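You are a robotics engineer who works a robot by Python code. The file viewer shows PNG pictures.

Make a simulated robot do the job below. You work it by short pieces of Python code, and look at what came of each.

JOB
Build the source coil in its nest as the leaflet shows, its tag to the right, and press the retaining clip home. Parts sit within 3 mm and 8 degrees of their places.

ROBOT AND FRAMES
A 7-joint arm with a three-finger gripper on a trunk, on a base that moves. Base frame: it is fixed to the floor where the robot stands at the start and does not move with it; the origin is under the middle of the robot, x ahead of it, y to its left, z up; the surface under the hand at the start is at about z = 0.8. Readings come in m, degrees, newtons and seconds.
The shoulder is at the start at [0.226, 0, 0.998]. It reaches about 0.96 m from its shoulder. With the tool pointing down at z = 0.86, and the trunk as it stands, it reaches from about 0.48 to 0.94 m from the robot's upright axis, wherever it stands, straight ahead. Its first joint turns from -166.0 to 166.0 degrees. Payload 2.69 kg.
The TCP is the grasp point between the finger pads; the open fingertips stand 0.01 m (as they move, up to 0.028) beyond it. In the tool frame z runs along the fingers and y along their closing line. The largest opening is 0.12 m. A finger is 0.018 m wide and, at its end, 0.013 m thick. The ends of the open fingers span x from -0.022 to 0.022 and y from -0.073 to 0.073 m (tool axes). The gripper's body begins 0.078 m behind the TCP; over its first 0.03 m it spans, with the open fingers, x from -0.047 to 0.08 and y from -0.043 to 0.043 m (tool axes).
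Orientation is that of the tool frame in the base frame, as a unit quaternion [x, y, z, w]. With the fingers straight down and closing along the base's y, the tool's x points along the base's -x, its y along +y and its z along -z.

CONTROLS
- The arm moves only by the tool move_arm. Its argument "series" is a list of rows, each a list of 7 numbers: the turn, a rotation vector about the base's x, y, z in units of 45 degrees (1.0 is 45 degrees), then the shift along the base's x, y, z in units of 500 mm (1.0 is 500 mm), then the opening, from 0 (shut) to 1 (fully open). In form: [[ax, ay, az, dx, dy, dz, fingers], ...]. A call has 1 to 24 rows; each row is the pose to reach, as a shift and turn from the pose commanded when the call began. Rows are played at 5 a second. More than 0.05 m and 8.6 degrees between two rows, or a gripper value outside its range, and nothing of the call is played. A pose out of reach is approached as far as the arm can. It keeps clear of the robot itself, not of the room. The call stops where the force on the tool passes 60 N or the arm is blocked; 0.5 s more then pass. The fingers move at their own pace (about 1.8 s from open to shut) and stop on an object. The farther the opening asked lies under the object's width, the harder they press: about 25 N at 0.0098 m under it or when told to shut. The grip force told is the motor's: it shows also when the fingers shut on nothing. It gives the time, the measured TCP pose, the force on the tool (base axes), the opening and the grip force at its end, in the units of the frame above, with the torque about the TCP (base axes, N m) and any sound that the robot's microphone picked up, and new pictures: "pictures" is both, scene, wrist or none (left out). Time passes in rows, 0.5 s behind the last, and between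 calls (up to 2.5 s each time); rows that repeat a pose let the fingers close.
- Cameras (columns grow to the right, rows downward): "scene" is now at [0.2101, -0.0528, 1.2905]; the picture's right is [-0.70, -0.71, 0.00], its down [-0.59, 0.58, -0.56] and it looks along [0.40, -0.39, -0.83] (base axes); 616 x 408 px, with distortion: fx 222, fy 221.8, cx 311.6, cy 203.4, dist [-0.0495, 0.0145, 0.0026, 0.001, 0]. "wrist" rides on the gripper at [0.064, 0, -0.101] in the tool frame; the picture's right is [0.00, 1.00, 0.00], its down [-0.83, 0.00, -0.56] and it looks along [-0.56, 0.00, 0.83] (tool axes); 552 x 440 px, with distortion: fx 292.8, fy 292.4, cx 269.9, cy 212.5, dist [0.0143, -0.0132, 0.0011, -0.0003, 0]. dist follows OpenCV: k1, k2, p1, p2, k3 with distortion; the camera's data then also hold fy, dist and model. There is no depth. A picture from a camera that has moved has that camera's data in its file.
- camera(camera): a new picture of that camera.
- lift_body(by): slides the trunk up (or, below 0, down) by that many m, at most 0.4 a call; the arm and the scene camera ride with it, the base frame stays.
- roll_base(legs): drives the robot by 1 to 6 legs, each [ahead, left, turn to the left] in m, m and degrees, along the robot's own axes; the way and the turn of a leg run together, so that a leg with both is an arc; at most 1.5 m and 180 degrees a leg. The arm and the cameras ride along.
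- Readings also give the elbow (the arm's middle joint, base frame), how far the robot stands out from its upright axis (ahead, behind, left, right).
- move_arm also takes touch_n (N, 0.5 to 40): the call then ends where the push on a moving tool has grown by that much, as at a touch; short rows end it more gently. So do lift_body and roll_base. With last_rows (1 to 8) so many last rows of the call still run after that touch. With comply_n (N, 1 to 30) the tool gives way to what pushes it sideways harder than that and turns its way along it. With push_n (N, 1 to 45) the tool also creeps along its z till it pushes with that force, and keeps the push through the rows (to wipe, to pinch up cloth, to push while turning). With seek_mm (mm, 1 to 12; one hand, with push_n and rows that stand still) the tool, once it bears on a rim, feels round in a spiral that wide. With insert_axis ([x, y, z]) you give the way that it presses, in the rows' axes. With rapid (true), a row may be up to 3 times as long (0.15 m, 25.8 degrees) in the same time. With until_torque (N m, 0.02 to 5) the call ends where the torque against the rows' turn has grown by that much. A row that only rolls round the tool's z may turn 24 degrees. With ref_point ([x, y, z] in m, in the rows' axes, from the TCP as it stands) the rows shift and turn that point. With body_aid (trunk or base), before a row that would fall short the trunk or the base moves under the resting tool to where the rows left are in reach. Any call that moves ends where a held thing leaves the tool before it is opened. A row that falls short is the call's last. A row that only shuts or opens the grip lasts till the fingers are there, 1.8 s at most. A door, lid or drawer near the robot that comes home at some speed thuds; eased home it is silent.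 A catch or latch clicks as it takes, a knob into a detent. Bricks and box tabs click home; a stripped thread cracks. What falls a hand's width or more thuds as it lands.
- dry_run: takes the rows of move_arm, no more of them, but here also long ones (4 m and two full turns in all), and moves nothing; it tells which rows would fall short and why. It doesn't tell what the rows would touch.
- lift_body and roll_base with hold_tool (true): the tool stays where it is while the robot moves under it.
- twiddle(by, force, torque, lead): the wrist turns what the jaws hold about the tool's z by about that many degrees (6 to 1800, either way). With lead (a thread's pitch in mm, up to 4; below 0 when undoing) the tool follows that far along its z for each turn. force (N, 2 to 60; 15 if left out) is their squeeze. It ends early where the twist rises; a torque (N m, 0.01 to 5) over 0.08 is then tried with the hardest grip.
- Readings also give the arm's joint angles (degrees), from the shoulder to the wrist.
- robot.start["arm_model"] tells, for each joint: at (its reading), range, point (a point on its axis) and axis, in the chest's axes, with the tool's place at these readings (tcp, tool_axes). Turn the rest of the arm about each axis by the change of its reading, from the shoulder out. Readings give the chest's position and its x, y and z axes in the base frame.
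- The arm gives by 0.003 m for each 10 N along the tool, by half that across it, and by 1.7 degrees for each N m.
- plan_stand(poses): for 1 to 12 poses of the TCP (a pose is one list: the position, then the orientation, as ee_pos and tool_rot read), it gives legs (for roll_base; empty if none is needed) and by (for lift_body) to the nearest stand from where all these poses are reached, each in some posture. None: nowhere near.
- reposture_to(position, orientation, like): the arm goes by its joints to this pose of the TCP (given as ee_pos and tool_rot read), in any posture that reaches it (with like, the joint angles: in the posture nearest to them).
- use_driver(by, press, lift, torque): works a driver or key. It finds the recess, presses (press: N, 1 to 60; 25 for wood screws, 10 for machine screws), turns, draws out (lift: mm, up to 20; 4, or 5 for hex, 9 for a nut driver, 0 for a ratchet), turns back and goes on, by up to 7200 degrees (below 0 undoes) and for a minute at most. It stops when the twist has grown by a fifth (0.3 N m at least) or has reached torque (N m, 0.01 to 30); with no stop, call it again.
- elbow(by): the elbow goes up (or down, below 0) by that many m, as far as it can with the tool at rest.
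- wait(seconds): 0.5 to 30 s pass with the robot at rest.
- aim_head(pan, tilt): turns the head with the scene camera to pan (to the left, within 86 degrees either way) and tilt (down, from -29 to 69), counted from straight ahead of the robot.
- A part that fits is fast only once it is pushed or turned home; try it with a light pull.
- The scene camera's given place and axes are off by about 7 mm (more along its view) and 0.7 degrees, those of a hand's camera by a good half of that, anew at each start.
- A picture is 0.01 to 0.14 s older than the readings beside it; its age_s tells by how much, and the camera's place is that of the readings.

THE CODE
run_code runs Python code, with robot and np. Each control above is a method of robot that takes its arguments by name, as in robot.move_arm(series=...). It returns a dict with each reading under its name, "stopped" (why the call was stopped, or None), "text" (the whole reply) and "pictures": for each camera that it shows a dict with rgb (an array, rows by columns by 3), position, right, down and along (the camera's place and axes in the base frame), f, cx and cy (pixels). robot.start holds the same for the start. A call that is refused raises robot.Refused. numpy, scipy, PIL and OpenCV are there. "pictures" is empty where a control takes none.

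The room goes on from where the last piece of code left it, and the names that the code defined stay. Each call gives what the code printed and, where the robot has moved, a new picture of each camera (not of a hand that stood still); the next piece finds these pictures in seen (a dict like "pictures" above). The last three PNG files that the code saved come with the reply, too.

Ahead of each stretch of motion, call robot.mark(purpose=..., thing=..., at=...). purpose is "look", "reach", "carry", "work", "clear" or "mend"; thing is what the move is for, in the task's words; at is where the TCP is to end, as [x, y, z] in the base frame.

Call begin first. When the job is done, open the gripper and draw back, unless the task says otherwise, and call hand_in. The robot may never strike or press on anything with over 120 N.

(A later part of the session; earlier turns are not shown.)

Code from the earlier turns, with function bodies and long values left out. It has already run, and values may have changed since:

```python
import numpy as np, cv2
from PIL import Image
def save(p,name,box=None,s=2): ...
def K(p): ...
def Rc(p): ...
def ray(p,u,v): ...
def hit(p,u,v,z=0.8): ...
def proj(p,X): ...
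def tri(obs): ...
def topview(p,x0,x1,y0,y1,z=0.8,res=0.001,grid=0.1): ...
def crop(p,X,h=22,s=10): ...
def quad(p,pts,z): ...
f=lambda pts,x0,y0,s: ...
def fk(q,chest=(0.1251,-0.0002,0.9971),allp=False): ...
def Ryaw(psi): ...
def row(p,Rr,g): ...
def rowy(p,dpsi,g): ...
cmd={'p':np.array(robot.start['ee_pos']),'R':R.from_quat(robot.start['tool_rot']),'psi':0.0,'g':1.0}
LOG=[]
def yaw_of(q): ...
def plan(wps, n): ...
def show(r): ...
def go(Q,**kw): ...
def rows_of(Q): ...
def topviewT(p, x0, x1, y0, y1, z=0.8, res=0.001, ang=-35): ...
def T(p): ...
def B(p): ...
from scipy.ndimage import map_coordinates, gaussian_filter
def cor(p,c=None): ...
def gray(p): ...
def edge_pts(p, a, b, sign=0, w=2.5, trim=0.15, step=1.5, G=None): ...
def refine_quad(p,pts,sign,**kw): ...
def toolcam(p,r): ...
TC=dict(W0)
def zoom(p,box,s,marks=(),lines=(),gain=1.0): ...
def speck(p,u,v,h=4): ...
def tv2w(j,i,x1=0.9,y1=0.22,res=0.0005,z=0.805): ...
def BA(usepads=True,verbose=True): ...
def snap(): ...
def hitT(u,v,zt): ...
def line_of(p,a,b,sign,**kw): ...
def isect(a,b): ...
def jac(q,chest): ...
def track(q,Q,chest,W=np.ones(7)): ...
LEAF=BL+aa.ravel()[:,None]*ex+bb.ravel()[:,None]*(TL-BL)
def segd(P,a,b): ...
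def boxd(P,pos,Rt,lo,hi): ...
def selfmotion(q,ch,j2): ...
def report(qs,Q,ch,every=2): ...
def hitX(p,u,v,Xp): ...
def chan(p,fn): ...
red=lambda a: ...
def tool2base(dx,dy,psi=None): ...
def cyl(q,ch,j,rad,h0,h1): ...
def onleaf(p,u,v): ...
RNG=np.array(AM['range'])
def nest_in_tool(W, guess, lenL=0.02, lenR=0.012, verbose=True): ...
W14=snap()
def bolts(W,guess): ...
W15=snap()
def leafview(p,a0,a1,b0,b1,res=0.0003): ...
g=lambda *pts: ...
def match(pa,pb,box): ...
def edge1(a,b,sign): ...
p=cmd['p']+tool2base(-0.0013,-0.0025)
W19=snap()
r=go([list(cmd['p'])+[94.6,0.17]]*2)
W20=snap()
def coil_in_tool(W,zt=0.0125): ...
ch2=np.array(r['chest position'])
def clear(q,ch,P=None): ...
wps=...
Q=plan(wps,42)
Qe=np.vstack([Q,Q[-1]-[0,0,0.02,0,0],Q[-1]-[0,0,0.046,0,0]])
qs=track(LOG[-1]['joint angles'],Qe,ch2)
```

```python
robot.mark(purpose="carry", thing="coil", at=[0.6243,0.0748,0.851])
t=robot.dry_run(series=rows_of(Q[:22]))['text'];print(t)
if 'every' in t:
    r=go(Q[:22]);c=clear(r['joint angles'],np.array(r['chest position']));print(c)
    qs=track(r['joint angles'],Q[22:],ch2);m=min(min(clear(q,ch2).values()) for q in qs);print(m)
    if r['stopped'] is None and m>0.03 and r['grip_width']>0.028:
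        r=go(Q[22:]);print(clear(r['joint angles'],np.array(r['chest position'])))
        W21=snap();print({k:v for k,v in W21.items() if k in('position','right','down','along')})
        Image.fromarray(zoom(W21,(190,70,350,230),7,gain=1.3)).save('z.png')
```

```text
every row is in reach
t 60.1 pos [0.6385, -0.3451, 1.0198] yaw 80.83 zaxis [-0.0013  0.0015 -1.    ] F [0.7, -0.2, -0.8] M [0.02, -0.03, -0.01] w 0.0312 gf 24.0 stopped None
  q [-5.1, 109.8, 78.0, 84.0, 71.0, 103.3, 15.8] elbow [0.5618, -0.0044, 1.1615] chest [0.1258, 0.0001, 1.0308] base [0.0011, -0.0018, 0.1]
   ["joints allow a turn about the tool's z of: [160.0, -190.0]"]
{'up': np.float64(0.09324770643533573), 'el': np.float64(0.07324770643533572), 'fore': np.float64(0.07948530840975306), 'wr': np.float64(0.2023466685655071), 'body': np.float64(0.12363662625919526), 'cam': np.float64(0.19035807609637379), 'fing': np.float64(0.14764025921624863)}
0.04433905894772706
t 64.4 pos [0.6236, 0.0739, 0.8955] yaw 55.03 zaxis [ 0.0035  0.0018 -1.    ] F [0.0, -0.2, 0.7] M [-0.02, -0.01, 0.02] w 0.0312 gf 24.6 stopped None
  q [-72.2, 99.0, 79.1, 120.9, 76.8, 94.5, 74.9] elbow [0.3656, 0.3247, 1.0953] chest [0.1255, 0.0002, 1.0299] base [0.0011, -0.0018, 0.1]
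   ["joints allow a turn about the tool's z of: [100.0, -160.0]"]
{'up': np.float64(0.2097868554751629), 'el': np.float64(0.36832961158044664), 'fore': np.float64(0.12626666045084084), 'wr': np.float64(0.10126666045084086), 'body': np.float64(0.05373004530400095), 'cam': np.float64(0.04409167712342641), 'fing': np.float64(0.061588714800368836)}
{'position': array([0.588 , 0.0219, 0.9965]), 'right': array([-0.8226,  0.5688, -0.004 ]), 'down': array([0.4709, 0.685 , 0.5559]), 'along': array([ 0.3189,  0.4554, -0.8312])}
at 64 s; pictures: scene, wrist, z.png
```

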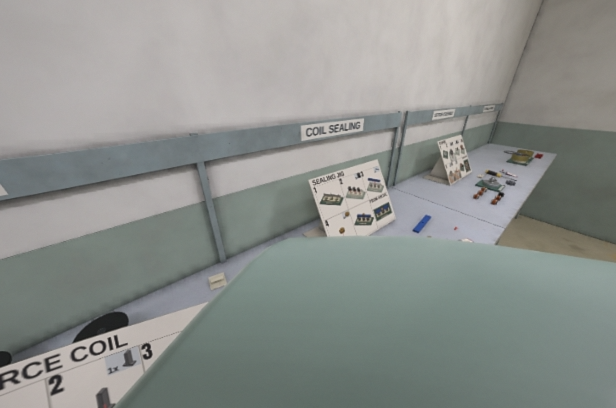

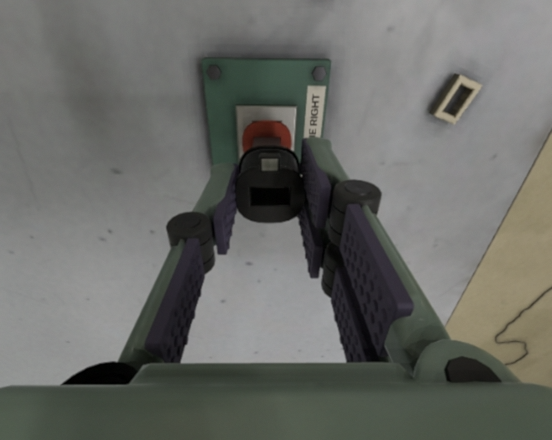

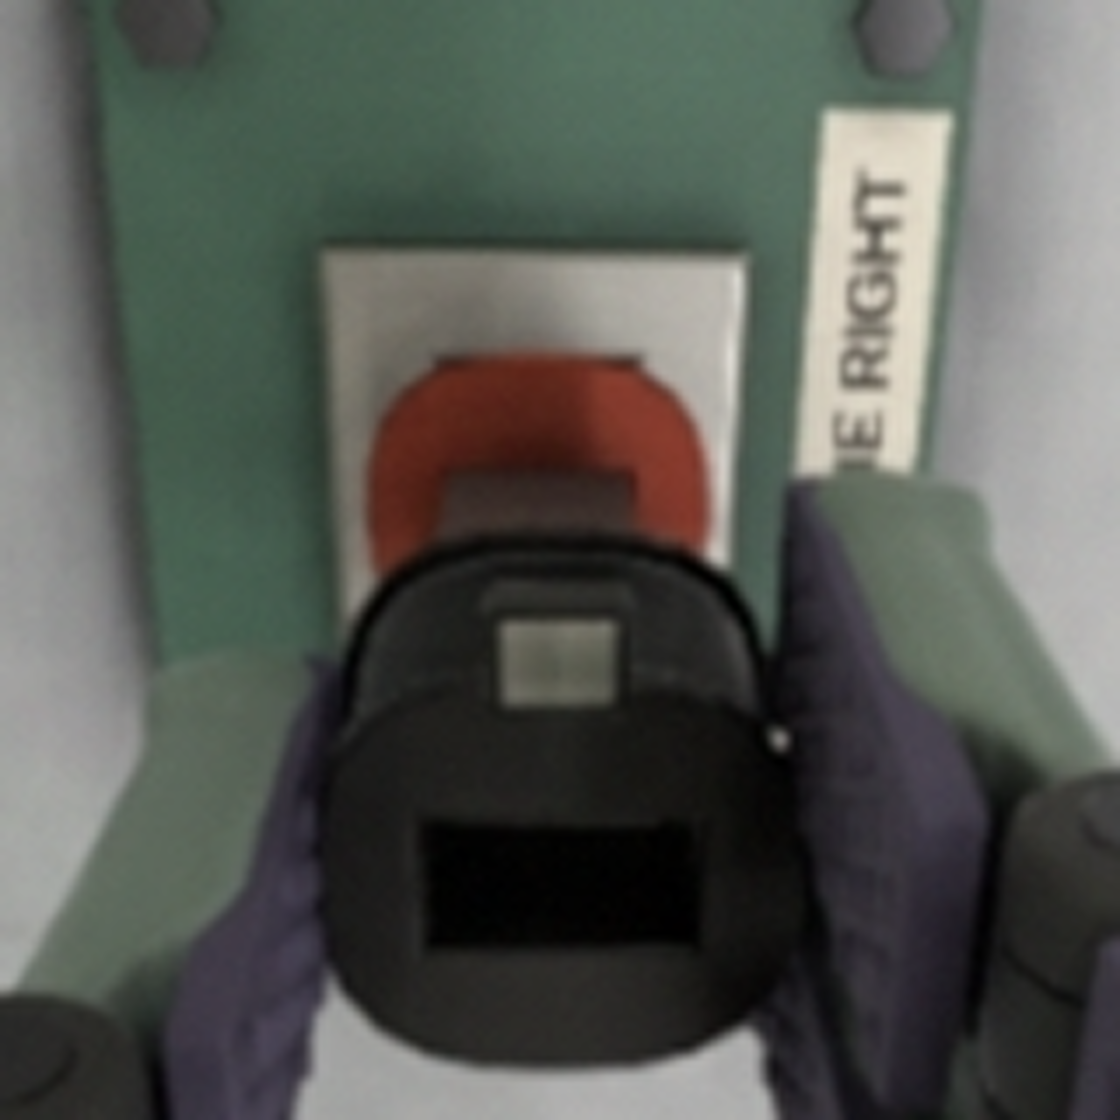

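```python
g=lambda *pts: f(pts,190,70,7)
Lb=line_of(W21,*g((322,250),(750,252)),1,w=1.5,trim=0.05)
Ll=line_of(W21,*g((322,250),(340,620)),-1,w=2,trim=0.08)
Lr=line_of(W21,*g((750,252),(730,560)),1,w=2,trim=0.08)
A_,B_=isect(Lb,Ll),isect(Lb,Lr);print(A_,B_)
for zt in (0.0835,0.0847,0.086):
    a,b=hitT(*A_,zt),hitT(*B_,zt);print(zt,'width',np.linalg.norm(a-b),'ang',-np.degrees(np.arctan2((b-a)[0],(b-a)[1])),'centre',(a+b)/2-[0.02265,0,0])
    print('   post foot edge',hitT(*g((442,474))[0],zt-0.002),hitT(*g((635,474))[0],zt-0.002))
h21=coil_in_tool(W21)
print(W21['position']+0.064*np.array([np.cos(np.radians(55.3)),np.sin(np.radians(55.3)),0]))
```

```text
[235.7506 105.1154] [296.1923 106.1512]
0.0835 width 0.037312211388610156 ang 0.8705360468168942 centre [ 0.0005 -0.0017  0.0835]
   post foot edge [ 0.0038 -0.0105  0.0815] [0.0038 0.0074 0.0815]
0.0847 width 0.037551076256528614 ang 0.8705360468168979 centre [ 0.0002 -0.0018  0.0847]
   post foot edge [ 0.0034 -0.0105  0.0827] [0.0034 0.0075 0.0827]
0.086 width 0.037809846530106946 ang 0.8705360468168957 centre [-0.0001 -0.0018  0.086 ]
   post foot edge [ 0.003  -0.0106  0.084 ] [0.003  0.0075 0.084 ]
 centre [-0.0003  0.0006  0.0125]
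  side 18.3 mm  ang 90.8
  side 8.8 mm  ang -178.2
  side 18.4 mm  ang -91.9
  side 9.7 mm  ang 2.6
[269.  146.2] [269.   222.46] bottom near [0.014  0.0001 0.0385] far top [-0.015   0.0001  0.0125]
[0.6244 0.0745 0.9965]
at 64 s; pictures: none, as the robot has not moved
```

```python
fr15=refine_quad(W15,f([(262,283),(872,287),(835,745),(293,743)],200,80,8),1,w=1.5,trim=0.05) if False else None
g=lambda *pts: f(pts,200,80,8)
Lb=line_of(W15,*g((262,287),(872,290)),1,w=1.5,trim=0.05)
Ll=line_of(W15,*g((262,287),(293,743)),-1,w=2,trim=0.08)
Lr=line_of(W15,*g((872,290),(835,745)),1,w=2,trim=0.08)
Lf=np.cross(np.r_[g((293,743))[0],1],np.r_[g((835,745))[0],1])
fr=[isect(Lb,Ll),isect(Lb,Lr),isect(Lf,Lr),isect(Lf,Ll)]
zt=0.9857-0.9118;Fq=quad(cor(TC),fr,zt)
t15=refine_quad(W15,g((510,642),(615,642),(612,840),(510,840)),1,w=1.5,step=0.7,trim=0.2)
for h in (0.036,0.037,0.038): print(h,quad(cor(TC),t15,zt-h).mean(0)-Fq.mean(0))
print([hitT(*q,zt-0.002)-Fq.mean(0) for q in g((500,438),(620,438))])
```

```text
centre [0.0008 0.0008 0.0739]
  side 45.4 mm  ang 90.3
  side 36.9 mm  ang -179.0
  side 44.8 mm  ang -89.8
  side 36.9 mm  ang 0.2
 centre [-0.0004  0.0003  0.0379]
  side 7.0 mm  ang 90.2
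  side 14.2 mm  ang -176.0
  side 6.2 mm  ang -88.2
  side 14.0 mm  ang 0.7
0.036 [-0.0012 -0.0005 -0.036 ]
 centre [0.0001 0.0003 0.0369]
  side 6.9 mm  ang 90.2
  side 14.1 mm  ang -176.0
  side 6.1 mm  ang -88.2
  side 13.9 mm  ang 0.7
0.037 [-0.0007 -0.0005 -0.037 ]
 centre [0.0006 0.0003 0.0359]
  side 6.9 mm  ang 90.2
  side 14.0 mm  ang -176.0
  side 6.1 mm  ang -88.2
  side 13.8 mm  ang 0.7
0.038 [-0.0002 -0.0005 -0.038 ]
[array([ 0.0082, -0.0049, -0.002 ]), array([ 0.0082,  0.0042, -0.002 ])]
at 64 s; pictures: none, as the robot has not moved
```

```python
p=cmd['p']+tool2base(0.0001,-0.0019)
robot.mark(purpose="carry", thing="coil", at=[p[0],p[1],0.851])
Q=[[p[0],p[1],z,54.5,0.17] for z in (0.892,0.889,0.8865,0.884,0.880,0.875,0.870,0.865,0.860,0.856,0.853,0.851,0.8495,0.848)]
r=go(Q,touch_n=5)
print(clear(r['joint angles'],np.array(r['chest position'])))
W22=snap();print({k:v for k,v in W22.items() if k in('position','right','down','along')})
Image.fromarray(zoom(W22,(190,90,350,250),7,gain=1.5)).save('z.png')
```

```text
t 67.8 pos [0.6262, 0.073, 0.8511] yaw 54.67 zaxis [ 0.0027 -0.0009 -1.    ] F [0.7, 0.4, 0.5] M [0.03, 0.01, -0.02] w 0.0312 gf 24.1 stopped stopped in row 14: the force on the tool changed by as much as was asked; the commanded pose now lies on the row's line, as far along as the tool got
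  q [-72.0, 96.1, 84.4, 122.1, 81.9, 91.4, 74.8] elbow [0.3701, 0.3285, 1.0734] chest [0.1255, 0.0002, 1.0298] base [0.0011, -0.0018, 0.1]
   ["joints allow a turn about the tool's z of: [90.0, -250.0]", "stopped in row 14: the force on the tool changed by as much as was asked; the commanded pose now lies on the row's line, as far along as the tool got"]
{'up': np.float64(0.20973641088292028), 'el': np.float64(0.35814591894717324), 'fore': np.float64(0.1067945879190469), 'wr': np.float64(0.08179458791904694), 'body': np.float64(0.047520094625017974), 'cam': np.float64(0.020758704491134507), 'fing': np.float64(0.055849347987053724)}
{'position': array([0.5885, 0.0207, 0.9527]), 'right': array([-0.8178,  0.5757, -0.001 ]), 'down': array([0.4776, 0.6795, 0.557 ]), 'along': array([ 0.3213,  0.455 , -0.8305])}
at 68 s; pictures: scene, wrist, z.png
```

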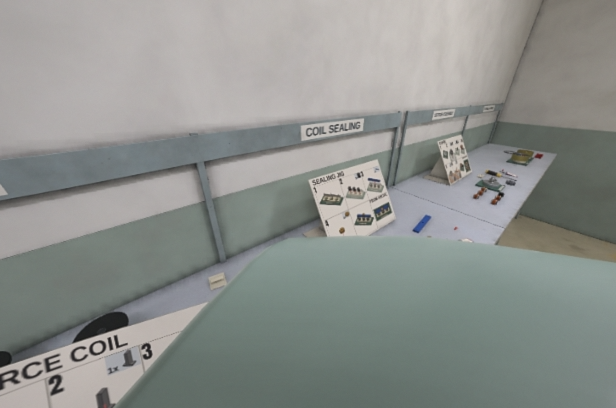

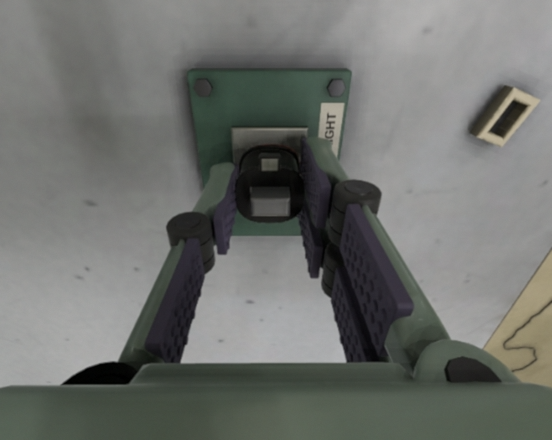

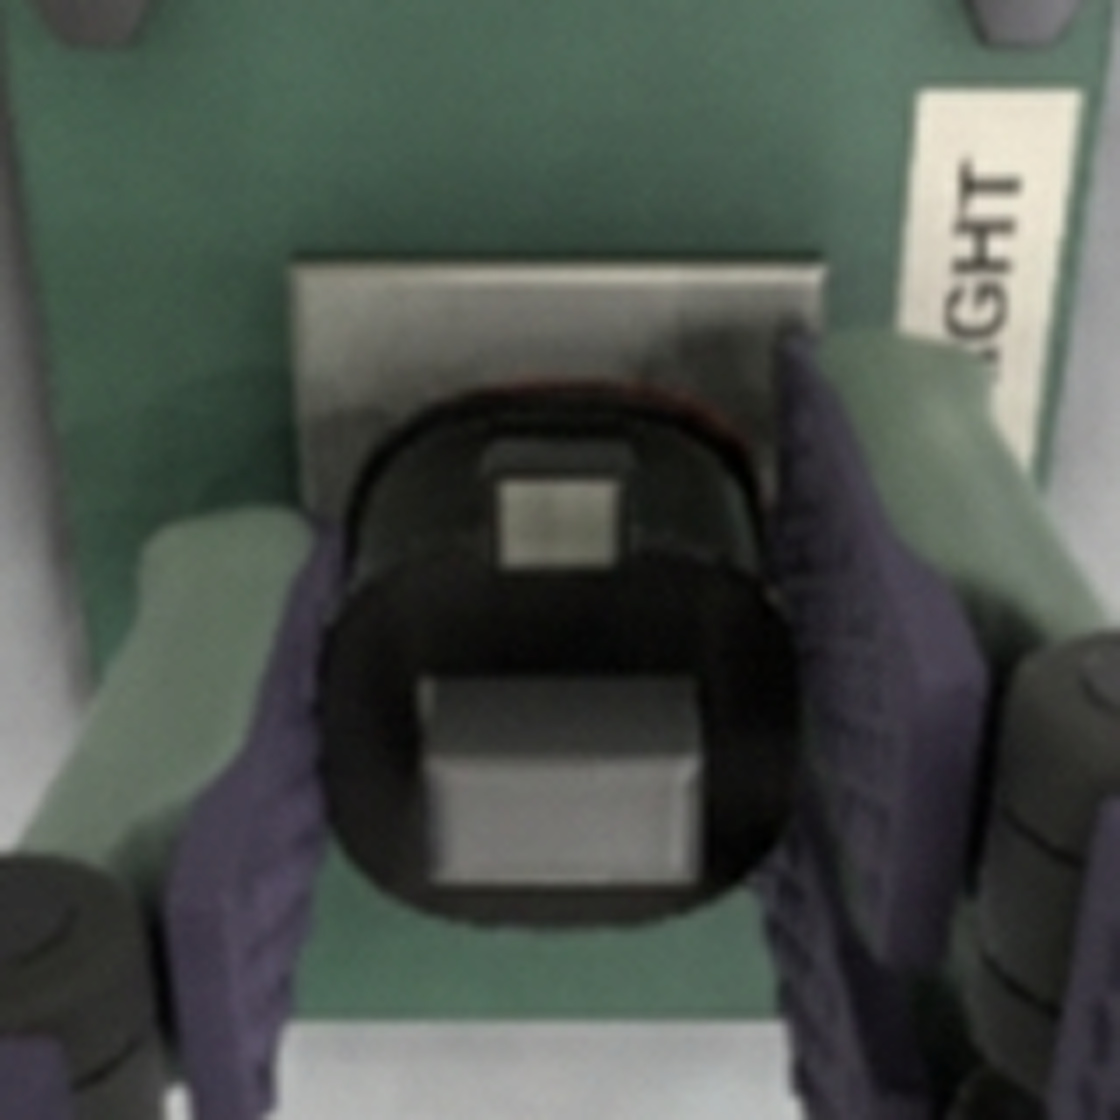

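```python
cmd['p'][2]=0.851
Image.fromarray(np.hstack([zoom(W22,(460,70,550,160),9,gain=1.2),zoom(W14,(273,283,333,343),13,gain=1.2)[:780].repeat(1,0) if False else cv2.resize(zoom(W14,(273,283,333,343),13,gain=1.2),(810,810))])).save('z.png')
```

```text
at 68 s; pictures: z.png
```

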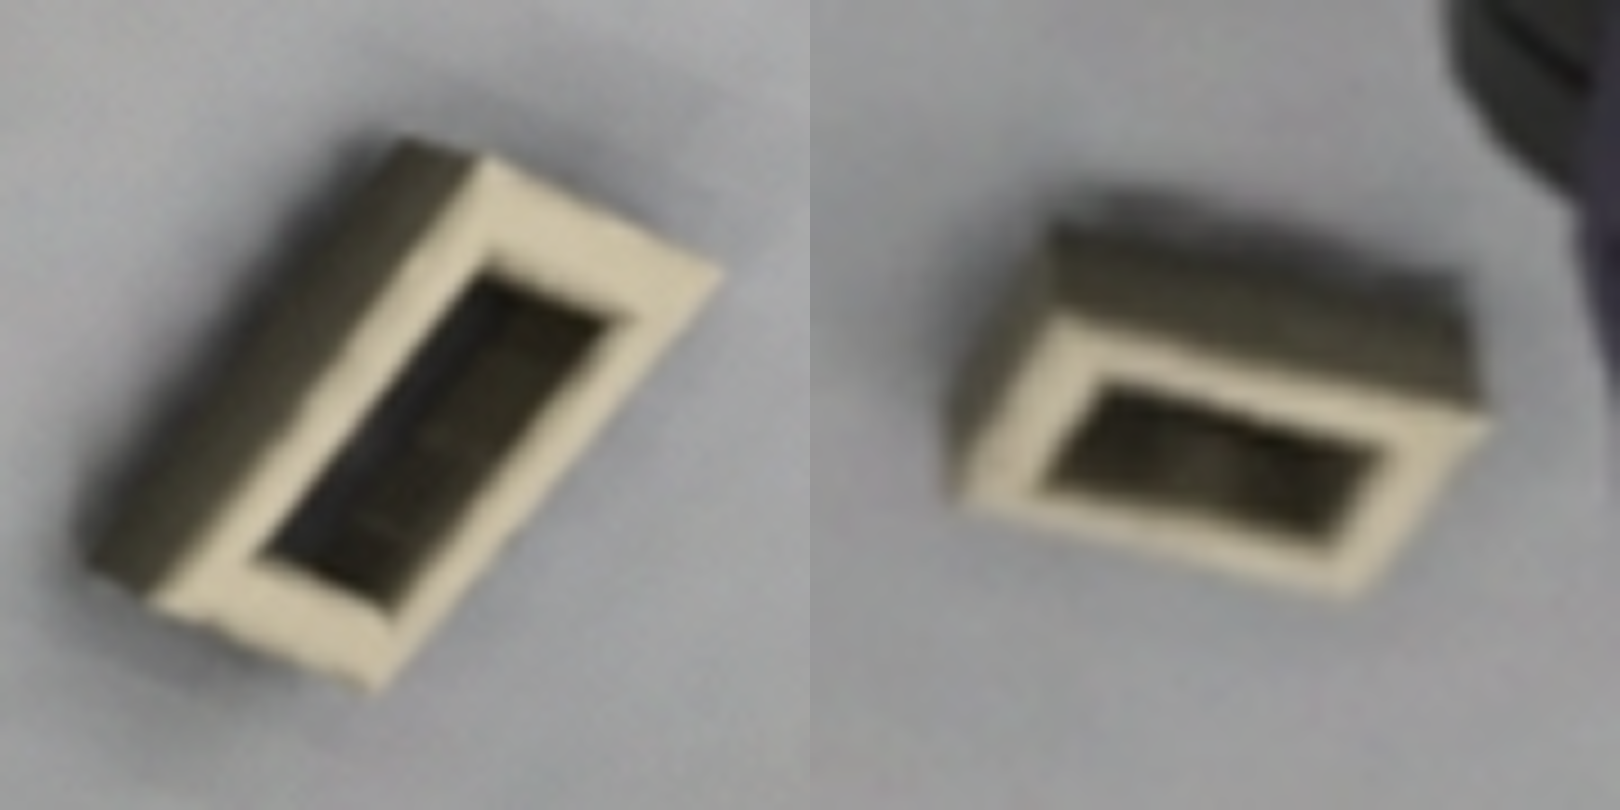

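View /workdir/runs/start0/z.png

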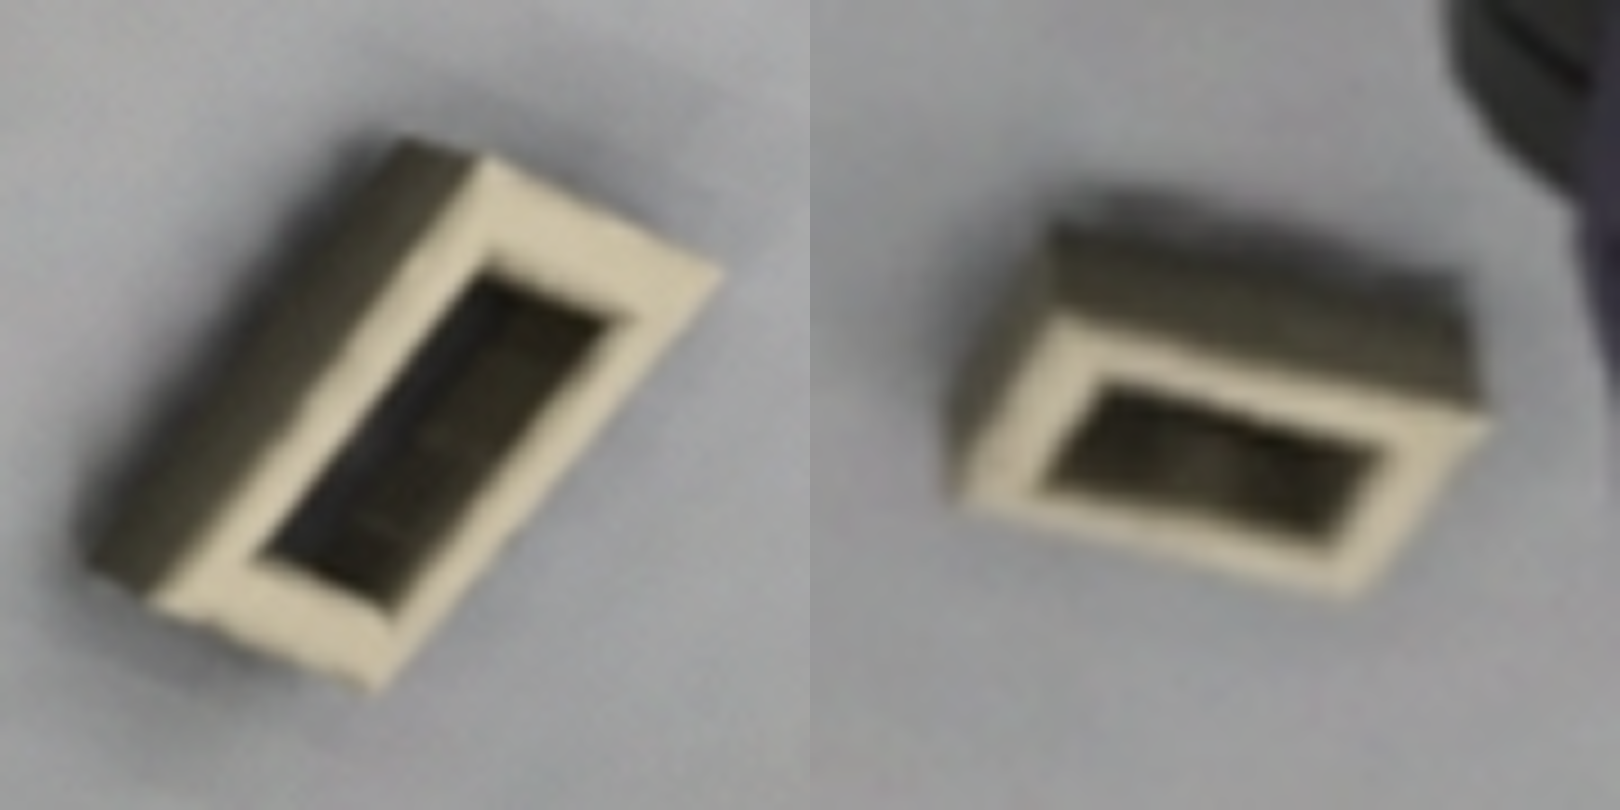

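```python
c22=cor(W22);c14=cor(W14)
k22=refine_quad(W22,f([(487,150),(728,268),(375,697),(148,603)],460,70,9),1,w=2,step=0.8)
k14=refine_quad(W14,f([(1055-810,313),(1497-810,417),(1355-810,605),(958-810,505)],273,283,13.5),1,w=2,step=0.8)
j22=refine_quad(W22,f([(487,262),(632,320),(395,622),(245,560)],460,70,9),-1,w=2,step=0.8)
for z in (0.803,0.805): quad(c22,k22,z);quad(c14,k14,z)
quad(c22,j22,0.805)
print(tri([(c22,*k22.mean(0)),(c14,*k14.mean(0))]))
for bq,tq in (((405,135),k22[0]),((85,568),k22[3])):
    b=hit(c22,*f([bq],460,70,9)[0],0.797)
    zs=np.arange(0.798,0.812,0.0002);d=[np.linalg.norm((hit(c22,*tq,z)-b)[:2]) for z in zs];print(b,zs[np.argmin(d)],min(d))
```

```text
centre [0.5106 0.1235 0.803 ]
  side 17.6 mm  ang 124.8
  side 25.8 mm  ang 34.8
  side 16.2 mm  ang -53.5
  side 26.3 mm  ang -142.2
 centre [0.5099 0.124  0.803 ]
  side 26.2 mm  ang -143.1
  side 17.7 mm  ang 125.5
  side 25.9 mm  ang 35.1
  side 16.9 mm  ang -53.7
 centre [0.5116 0.1221 0.805 ]
  side 17.3 mm  ang 124.8
  side 25.5 mm  ang 34.8
  side 16.0 mm  ang -53.5
  side 26.0 mm  ang -142.2
 centre [0.5123 0.1228 0.805 ]
  side 25.8 mm  ang -143.1
  side 17.5 mm  ang 125.5
  side 25.6 mm  ang 35.1
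  side 16.6 mm  ang -53.7
 centre [0.5116 0.1222 0.805 ]
  side 9.0 mm  ang 126.5
  side 17.4 mm  ang 39.5
  side 10.3 mm  ang -56.1
  side 17.0 mm  ang -144.6
(array([0.5099, 0.1238, 0.8026]), [array([0.5, 0.6]), array([ 0.3, -0.4])])
[0.5053 0.1085 0.797 ] 0.8031999999999995 0.0001244783174304857
[0.5267 0.1237 0.797 ] 0.8043999999999993 0.00021194436983055696
at 68 s; pictures: none, as the robot has not moved
```

```python
ch2=np.array(LOG[-1]['chest position'])
x0,y0=cmd['p'][:2]
Q0=np.array([[x0,y0,0.851,54.5,0.35],[x0,y0,0.857,54.5,0.36],[x0,y0,0.870,54.5,0.36],[x0,y0,0.884,54.5,0.36]])
sav=dict(cmd);cmd.update(p=Q0[-1,:3].copy(),g=0.36)
Q1=plan([(0.585,0.103,0.897,75,0.36),(0.525,0.123,0.885,112,0.36),(0.511,0.1232,0.855,125.8,0.36)],13);cmd.update(sav)
Q=np.vstack([Q0,Q1]);print(np.abs(np.diff(Q[:,3])).max())
Qe=np.vstack([Q,Q[-1]-[0,0,0.028,0,0]]);qs=track(LOG[-1]['joint angles'],Qe,ch2);report(qs,Qe,ch2,1)
t=robot.dry_run(series=rows_of(Qe))['text'];print(t)
if 'every' in t and min(min(clear(q,ch2).values()) for q in qs)>0.018 and np.abs(np.diff(Q[:,3])).max()<8.55:
    robot.mark(purpose="clear", thing="coil", at=[x0,y0,0.884])
    r=go(Q0)
    W23=snap()
    robot.mark(purpose="reach", thing="retaining clip", at=[0.511,0.1232,0.827])
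    r=go(Q1)
    W24=snap();print({k:v for k,v in W24.items() if k in('position','right','down','along')})
    Image.fromarray(np.hstack([zoom(W23,(210,90,330,210),7,gain=1.5),zoom(W24,(210,90,330,210),7,gain=1.2)])).save('z.png')
```

```text
7.792027021957622
[0.47  0.419 0.851] 54 [-72  96  84 122  82  92  75] elz 1.072 up 210 el 358 fore 107 wr 82 body 47 cam 21 fing 56
[0.47  0.419 0.857] 54 [-72  97  84 122  81  92  75] elz 1.075 up 210 el 359 fore 109 wr 84 body 48 cam 24 fing 57
[0.47  0.419 0.87 ] 54 [-72  97  82 121  80  93  75] elz 1.081 up 210 el 362 fore 115 wr 90 body 50 cam 31 fing 59
[0.47  0.419 0.884] 54 [-72  98  80 121  78  94  75] elz 1.088 up 210 el 365 fore 121 wr 96 body 52 cam 38 fing 61
[0.462 0.42  0.887] 57 [-73  99  80 122  77  94  73] elz 1.090 up 210 el 372 fore 127 wr 102 body 56 cam 42 fing 61
[0.452 0.421 0.891] 61 [-75  99  79 123  77  94  70] elz 1.093 up 210 el 381 fore 136 wr 111 body 62 cam 48 fing 63
[0.44  0.421 0.894] 65 [-77  99  79 124  76  94  66] elz 1.096 up 210 el 391 fore 145 wr 120 body 70 cam 54 fing 65
[0.428 0.421 0.897] 71 [-79 100  78 125  75  94  61] elz 1.099 up 210 el 402 fore 155 wr 130 body 78 cam 60 fing 68
[0.415 0.419 0.897] 77 [-82 100  78 127  74  93  55] elz 1.102 up 210 el 413 fore 163 wr 138 body 86 cam 64 fing 71
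[0.401 0.416 0.896] 85 [-84 101  78 129  74  93  49] elz 1.105 up 210 el 425 fore 171 wr 146 body 95 cam 68 fing 74
[0.387 0.413 0.894] 92 [-87 101  77 131  73  92  42] elz 1.108 up 210 el 437 fore 178 wr 153 body 104 cam 73 fing 78
[0.374 0.409 0.891] 100 [-90 102  77 133  73  91  34] elz 1.110 up 210 el 447 fore 185 wr 160 body 111 cam 78 fing 81
[0.364 0.405 0.888] 107 [-92 102  78 135  73  90  28] elz 1.113 up 210 el 455 fore 189 wr 164 body 116 cam 82 fing 83
[0.358 0.401 0.883] 113 [-93 103  78 136  73  89  22] elz 1.115 up 210 el 461 fore 190 wr 165 body 117 cam 84 fing 83
[0.353 0.398 0.874] 118 [-94 103  80 138  74  88  17] elz 1.114 up 210 el 464 fore 188 wr 163 body 115 cam 82 fing 79
[0.35  0.395 0.864] 122 [-94 102  81 139  75  86  12] elz 1.112 up 210 el 465 fore 185 wr 160 body 111 cam 78 fing 76
[0.348 0.394 0.855] 125 [-95 102  83 139  76  85   9] elz 1.110 up 210 el 465 fore 181 wr 156 body 107 cam 75 fing 74
[0.348 0.394 0.827] 125 [-94 101  87 140  81  83   9] elz 1.098 up 210 el 459 fore 167 wr 142 body 93 cam 60 fing 72
every row is in reach
t 69.4 pos [0.6265, 0.0726, 0.8845] yaw 54.67 zaxis [ 0.0036 -0.0026 -1.    ] F [0.3, -0.2, -0.9] M [0.01, 0.01, 0.01] w 0.0436 gf 0.1 stopped None
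  q [-72.0, 98.4, 80.4, 121.1, 77.9, 93.6, 75.2] elbow [0.3678, 0.3279, 1.0863] chest [0.1255, 0.0002, 1.0299] base [0.0011, -0.0018, 0.1]
   ["joints allow a turn about the tool's z of: [90.0, -180.0]"]
t 72.5 pos [0.5106, 0.1239, 0.8573] yaw 125.59 zaxis [ 0.0036 -0.0018 -1.    ] F [-0.6, 0.8, -0.4] M [0.01, 0.0, 0.02] w 0.0436 gf 0.0 stopped None
  q [-94.9, 102.3, 82.6, 139.5, 76.5, 85.3, 9.6] elbow [0.2305, 0.3537, 1.1091] chest [0.1255, 0.0002, 1.0299] base [0.0011, -0.0018, 0.1]
   ["joints allow a turn about the tool's z of: [160.0, -90.0]"]
{'position': array([0.5477, 0.0717, 0.9567]), 'right': array([-0.8104, -0.5858, -0.0006]), 'down': array([-0.4882,  0.6748,  0.5535]), 'along': array([-0.3239,  0.4489, -0.8328])}
at 72 s; pictures: scene, wrist, z.png
```

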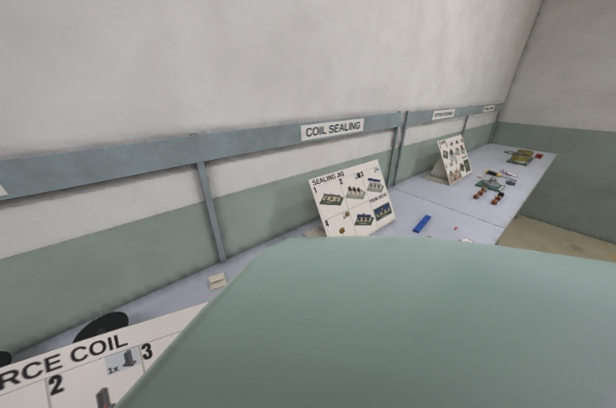

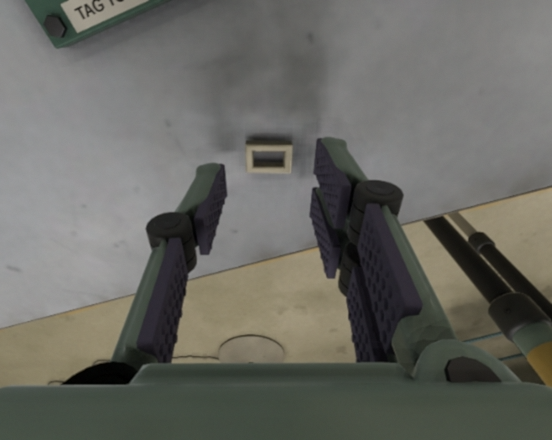

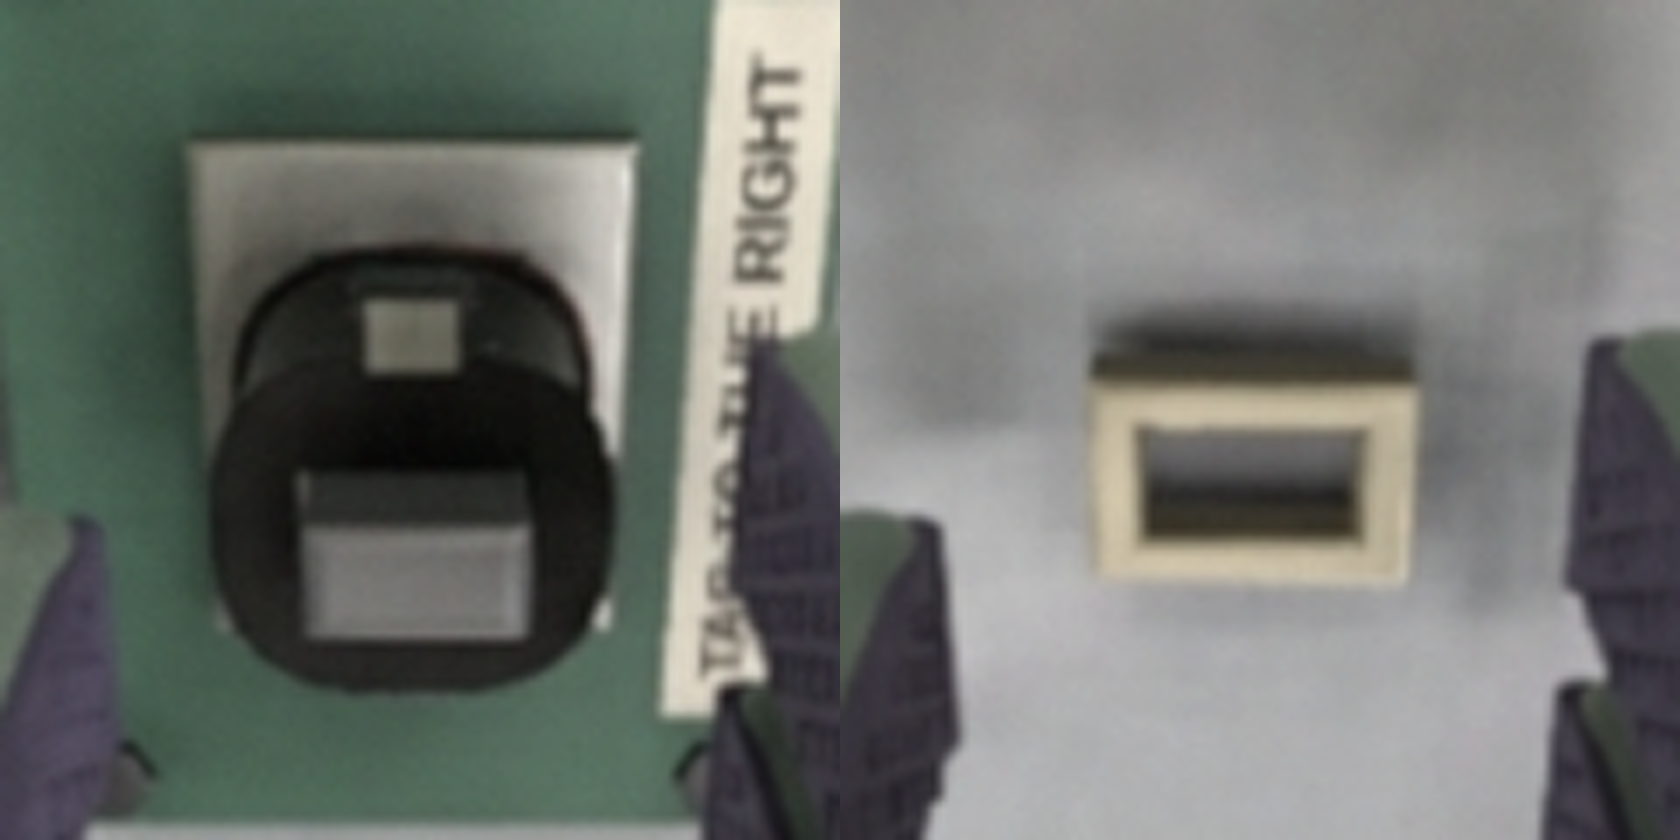

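```python
k24=refine_quad(W24,f([(1092-840,381),(1420-840,384),(1411-840,584),(1098-840,578)],210,90,7),1,w=2,step=0.8)
j24=refine_quad(W24,f([(1135-840,425),(1370-840,428),(1365-840,545),(1138-840,543)],210,90,7),-1,w=2,step=0.8)
for zt in (0.052,): Kq=quad(cor(TC),k24,zt);Jq=quad(cor(TC),j24,zt)
print(hitT(*f([(1255-840,348)],210,90,7)[0],0.0589))
c=(Kq.mean(0)+Jq.mean(0))/2
p=cmd['p']+tool2base(c[0],c[1]);p[2]=cmd['p'][2]-(0.0589-0.0303);print(p)
robot.mark(purpose="reach", thing="retaining clip", at=p.tolist())
Q=[[p[0],p[1],z,125.3,gg] for z,gg in ((0.850,0.34),(0.845,0.32),(0.840,0.3),(0.835,0.3),(0.831,0.3),(0.828,0.3),(p[2],0.3))]
r=go(Q,touch_n=4)
W25=snap();print({k:v for k,v in W25.items() if k in('position','right','down','along')})
Image.fromarray(zoom(W25,(210,120,330,240),8,gain=1.3)).save('z.png')
```

```text
centre [0.0012 0.0001 0.052 ]
  side 25.6 mm  ang 89.4
  side 17.8 mm  ang 179.8
  side 25.6 mm  ang -87.5
  side 16.4 mm  ang -0.5
 centre [ 0.0014 -0.0003  0.052 ]
  side 18.7 mm  ang 89.9
  side 9.9 mm  ang -179.3
  side 18.0 mm  ang -90.1
  side 9.9 mm  ang -3.2
[0.0104 0.     0.0589]
[0.5119 0.1222 0.8264]
t 74.6 pos [0.5116, 0.1228, 0.828] yaw 125.23 zaxis [ 0. -0. -1.] F [0.1, -0.1, 0.1] M [-0.02, 0.03, 0.03] w 0.0355 gf 0.1 stopped stopped in row 7: the force on the tool changed by as much as was asked; the commanded pose now lies on the row's line, as far along as the tool got
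  q [-94.0, 100.8, 87.3, 140.1, 81.0, 83.4, 9.1] elbow [0.2383, 0.3547, 1.1001] chest [0.1255, 0.0002, 1.0298] base [0.0011, -0.0018, 0.1]
   ["joints allow a turn about the tool's z of: [160.0, -140.0]", "stopped in row 7: the force on the tool changed by as much as was asked; the commanded pose now lies on the row's line, as far along as the tool got"]
{'position': array([0.5486, 0.0699, 0.9298]), 'right': array([-0.8154, -0.5789,  0.0001]), 'down': array([-0.4817,  0.6786,  0.5544]), 'along': array([-0.321 ,  0.452 , -0.8322])}
at 75 s; pictures: scene, wrist, z.png
```

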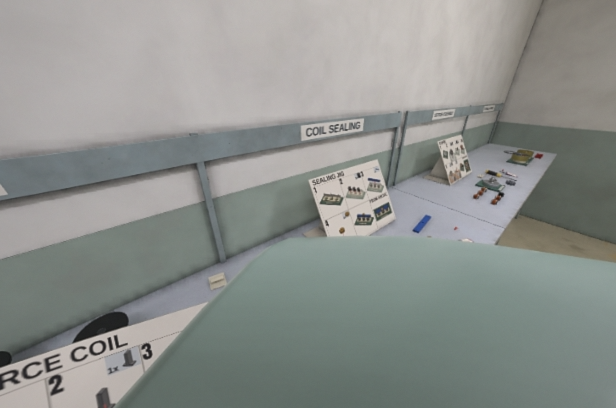

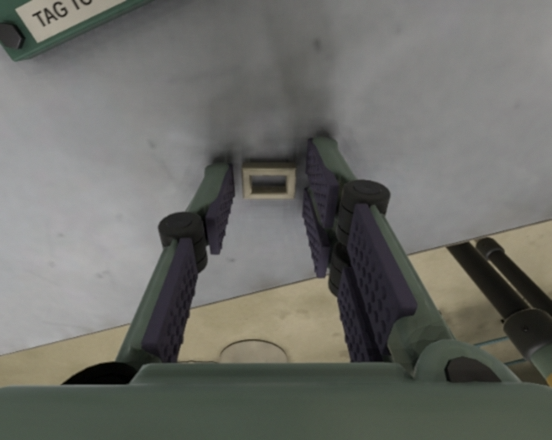

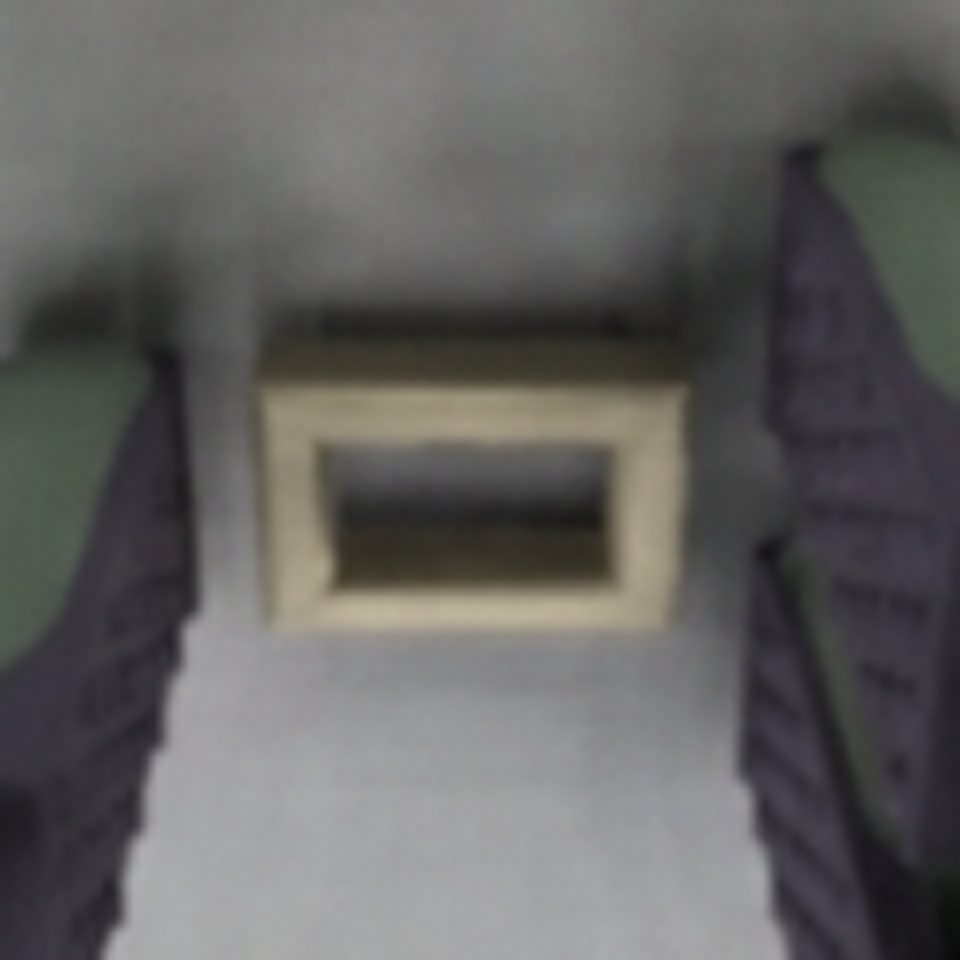

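```python
cmd['p'][2]=0.828
x0,y0=cmd['p'][:2]
robot.mark(purpose="reach", thing="retaining clip", at=[x0,y0,0.8297])
r=go([[x0,y0,0.8297,125.3,0.28],[x0,y0,0.8297,125.3,0.0],[x0,y0,0.8297,125.3,0.0]])
W26=snap();print({k:v for k,v in W26.items() if k in('position','right','down','along')})
Image.fromarray(zoom(W26,(210,120,330,240),8,gain=1.3)).save('z.png')
ko=f([(262,383),(688,381),(675,632),(272,632)],210,120,8);ki=f([(315,442),(620,442),(617,590),(333,590)],210,120,8)
for W,zt in ((W25,0.025),(W26,W26['position'][2]-0.9048)):
    print(zt);quad(cor(TC),refine_quad(W,ko,1,w=3,step=0.8),zt);quad(cor(TC),refine_quad(W,ki,-1,w=3,step=0.8),zt)
```

```text
t 75.6 pos [0.5103, 0.122, 0.8284] yaw 125.23 zaxis [ 0. -0. -1.] F [-0.9, -0.7, -0.5] M [-0.01, 0.02, -0.02] w 0.0259 gf 24.8 stopped None
  q [-94.1, 100.9, 87.1, 140.0, 80.8, 83.5, 9.2] elbow [0.2383, 0.3547, 1.1001] chest [0.1255, 0.0002, 1.0299] base [0.0011, -0.0018, 0.1]
   ['mean force: [-0.27, -0.33, -0.03]', "joints allow a turn about the tool's z of: [160.0, -130.0]"]
{'position': array([0.5484, 0.0705, 0.9302]), 'right': array([-0.8154, -0.579 , -0.0001]), 'down': array([-0.4822,  0.6789,  0.5536]), 'along': array([-0.3204,  0.4515, -0.8328])}
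0.025
 centre [-0.0002  0.0001  0.025 ]
  side 25.3 mm  ang 89.9
  side 16.6 mm  ang 178.9
  side 25.2 mm  ang -90.5
  side 16.9 mm  ang -1.5
 centre [-0.0006 -0.0004  0.025 ]
  side 18.6 mm  ang 89.3
  side 10.4 mm  ang 177.4
  side 17.2 mm  ang -90.7
  side 10.5 mm  ang -10.1
0.025399999999999978
 centre [-0.0001  0.0003  0.0254]
  side 25.3 mm  ang 90.2
  side 19.7 mm  ang 179.5
  side 26.2 mm  ang -80.1
  side 15.3 mm  ang 1.3
 centre [0.0002 0.     0.0254]
  side 16.9 mm  ang 93.3
  side 9.1 mm  ang 175.9
  side 17.6 mm  ang -93.7
  side 11.3 mm  ang 0.2
at 76 s; pictures: scene, wrist, z.png
```

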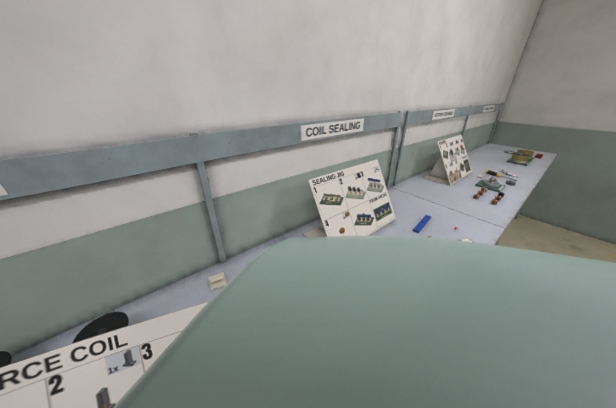

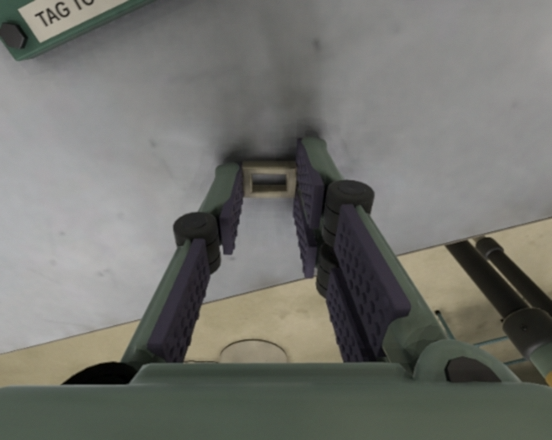

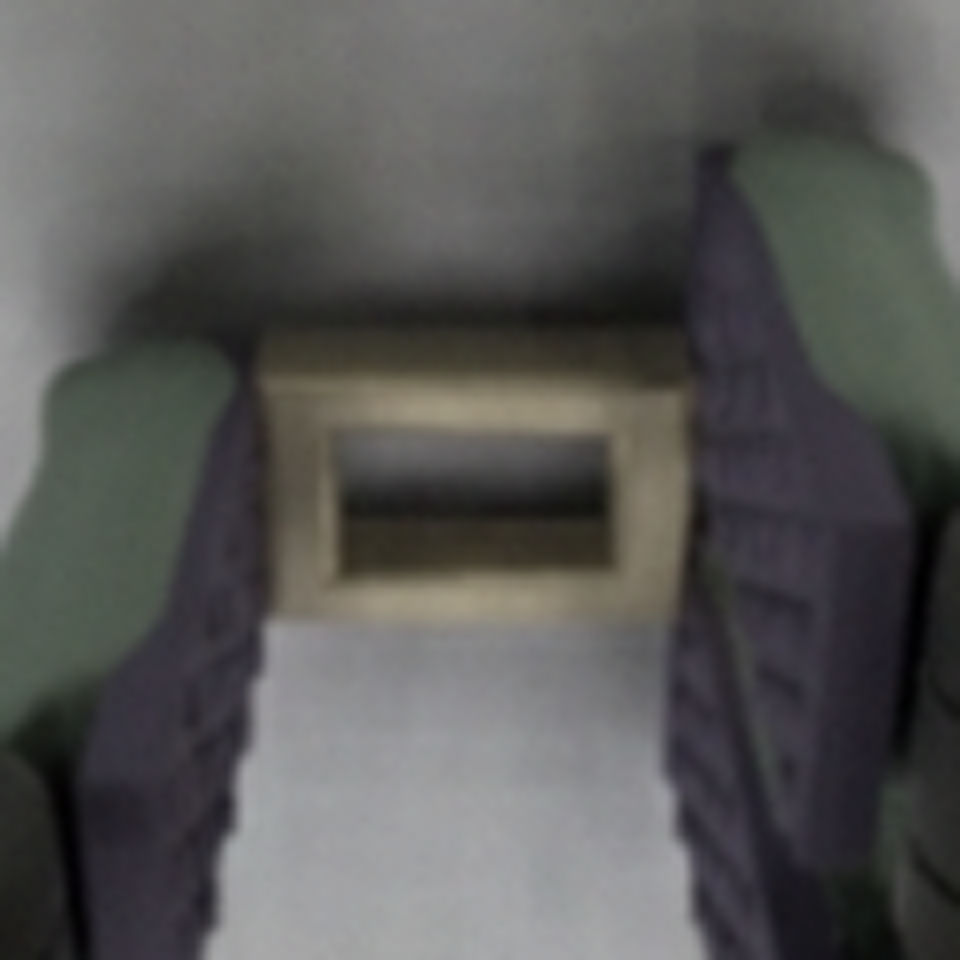

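```python
Q=plan([(0.516,0.1225,0.865,119,0),(0.565,0.110,0.898,88,0),(0.6258,0.0736,0.8905,54.5,0)],14);print(np.abs(np.diff(Q[:,3])).max())
qs=track(LOG[-1]['joint angles'],Q,ch2);report(qs,Q,ch2,2)
if min(min(clear(q,ch2).values()) for q in qs)>0.025 and np.abs(np.diff(Q[:,3])).max()<8.55:
    robot.mark(purpose="carry", thing="retaining clip", at=[0.6258,0.0736,0.8905])
    r=go(Q)
    W27=snap();print({k:v for k,v in W27.items() if k in('position','right','down','along')})
    Image.fromarray(zoom(W27,(205,90,335,220),8,gain=1.4)).save('z.png')
```

```text
7.901278140514734
[0.349 0.394 0.84 ] 124 [-94 101  85 140  79  84  10] elz 1.104 up 210 el 461 fore 173 wr 148 body 99 cam 66 fing 71
[0.352 0.396 0.865] 119 [-94 102  81 138  75  87  16] elz 1.113 up 210 el 463 fore 183 wr 158 body 110 cam 78 fing 75
[0.366 0.402 0.884] 108 [-91 103  78 135  73  89  27] elz 1.115 up 210 el 455 fore 185 wr 160 body 112 cam 79 fing 79
[0.391 0.412 0.897] 92 [-86 102  77 131  73  92  41] elz 1.112 up 210 el 436 fore 176 wr 151 body 102 cam 71 fing 76
[0.416 0.418 0.898] 79 [-82 101  78 127  74  93  54] elz 1.105 up 210 el 414 fore 161 wr 136 body 86 cam 62 fing 69
[0.441 0.42  0.896] 66 [-77 100  79 124  75  94  65] elz 1.099 up 210 el 392 fore 145 wr 120 body 69 cam 53 fing 64
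[0.463 0.419 0.892] 57 [-73  99  79 121  77  94  73] elz 1.094 up 210 el 373 fore 129 wr 104 body 57 cam 44 fing 61
[0.47  0.419 0.89 ] 54 [-72  99  80 121  77  94  75] elz 1.092 up 210 el 366 fore 124 wr 99 body 53 cam 41 fing 61
t 78.9 pos [0.6259, 0.0734, 0.8896] yaw 54.51 zaxis [ 0.0026  0.0036 -1.    ] F [-0.2, -0.2, -0.6] M [0.01, 0.03, 0.0] w 0.0259 gf 25.2 stopped None
  q [-71.9, 99.2, 80.0, 120.8, 77.2, 93.8, 75.2] elbow [0.3673, 0.3244, 1.0936] chest [0.1254, 0.0002, 1.0299] base [0.0011, -0.0018, 0.1]
   ["joints allow a turn about the tool's z of: [90.0, -170.0]"]
{'position': array([0.5878, 0.0213, 0.9907]), 'right': array([-0.8175,  0.576 , -0.0008]), 'down': array([0.4775, 0.6786, 0.5581]), 'along': array([ 0.322 ,  0.4558, -0.8298])}
at 79 s; pictures: scene, wrist, z.png
```

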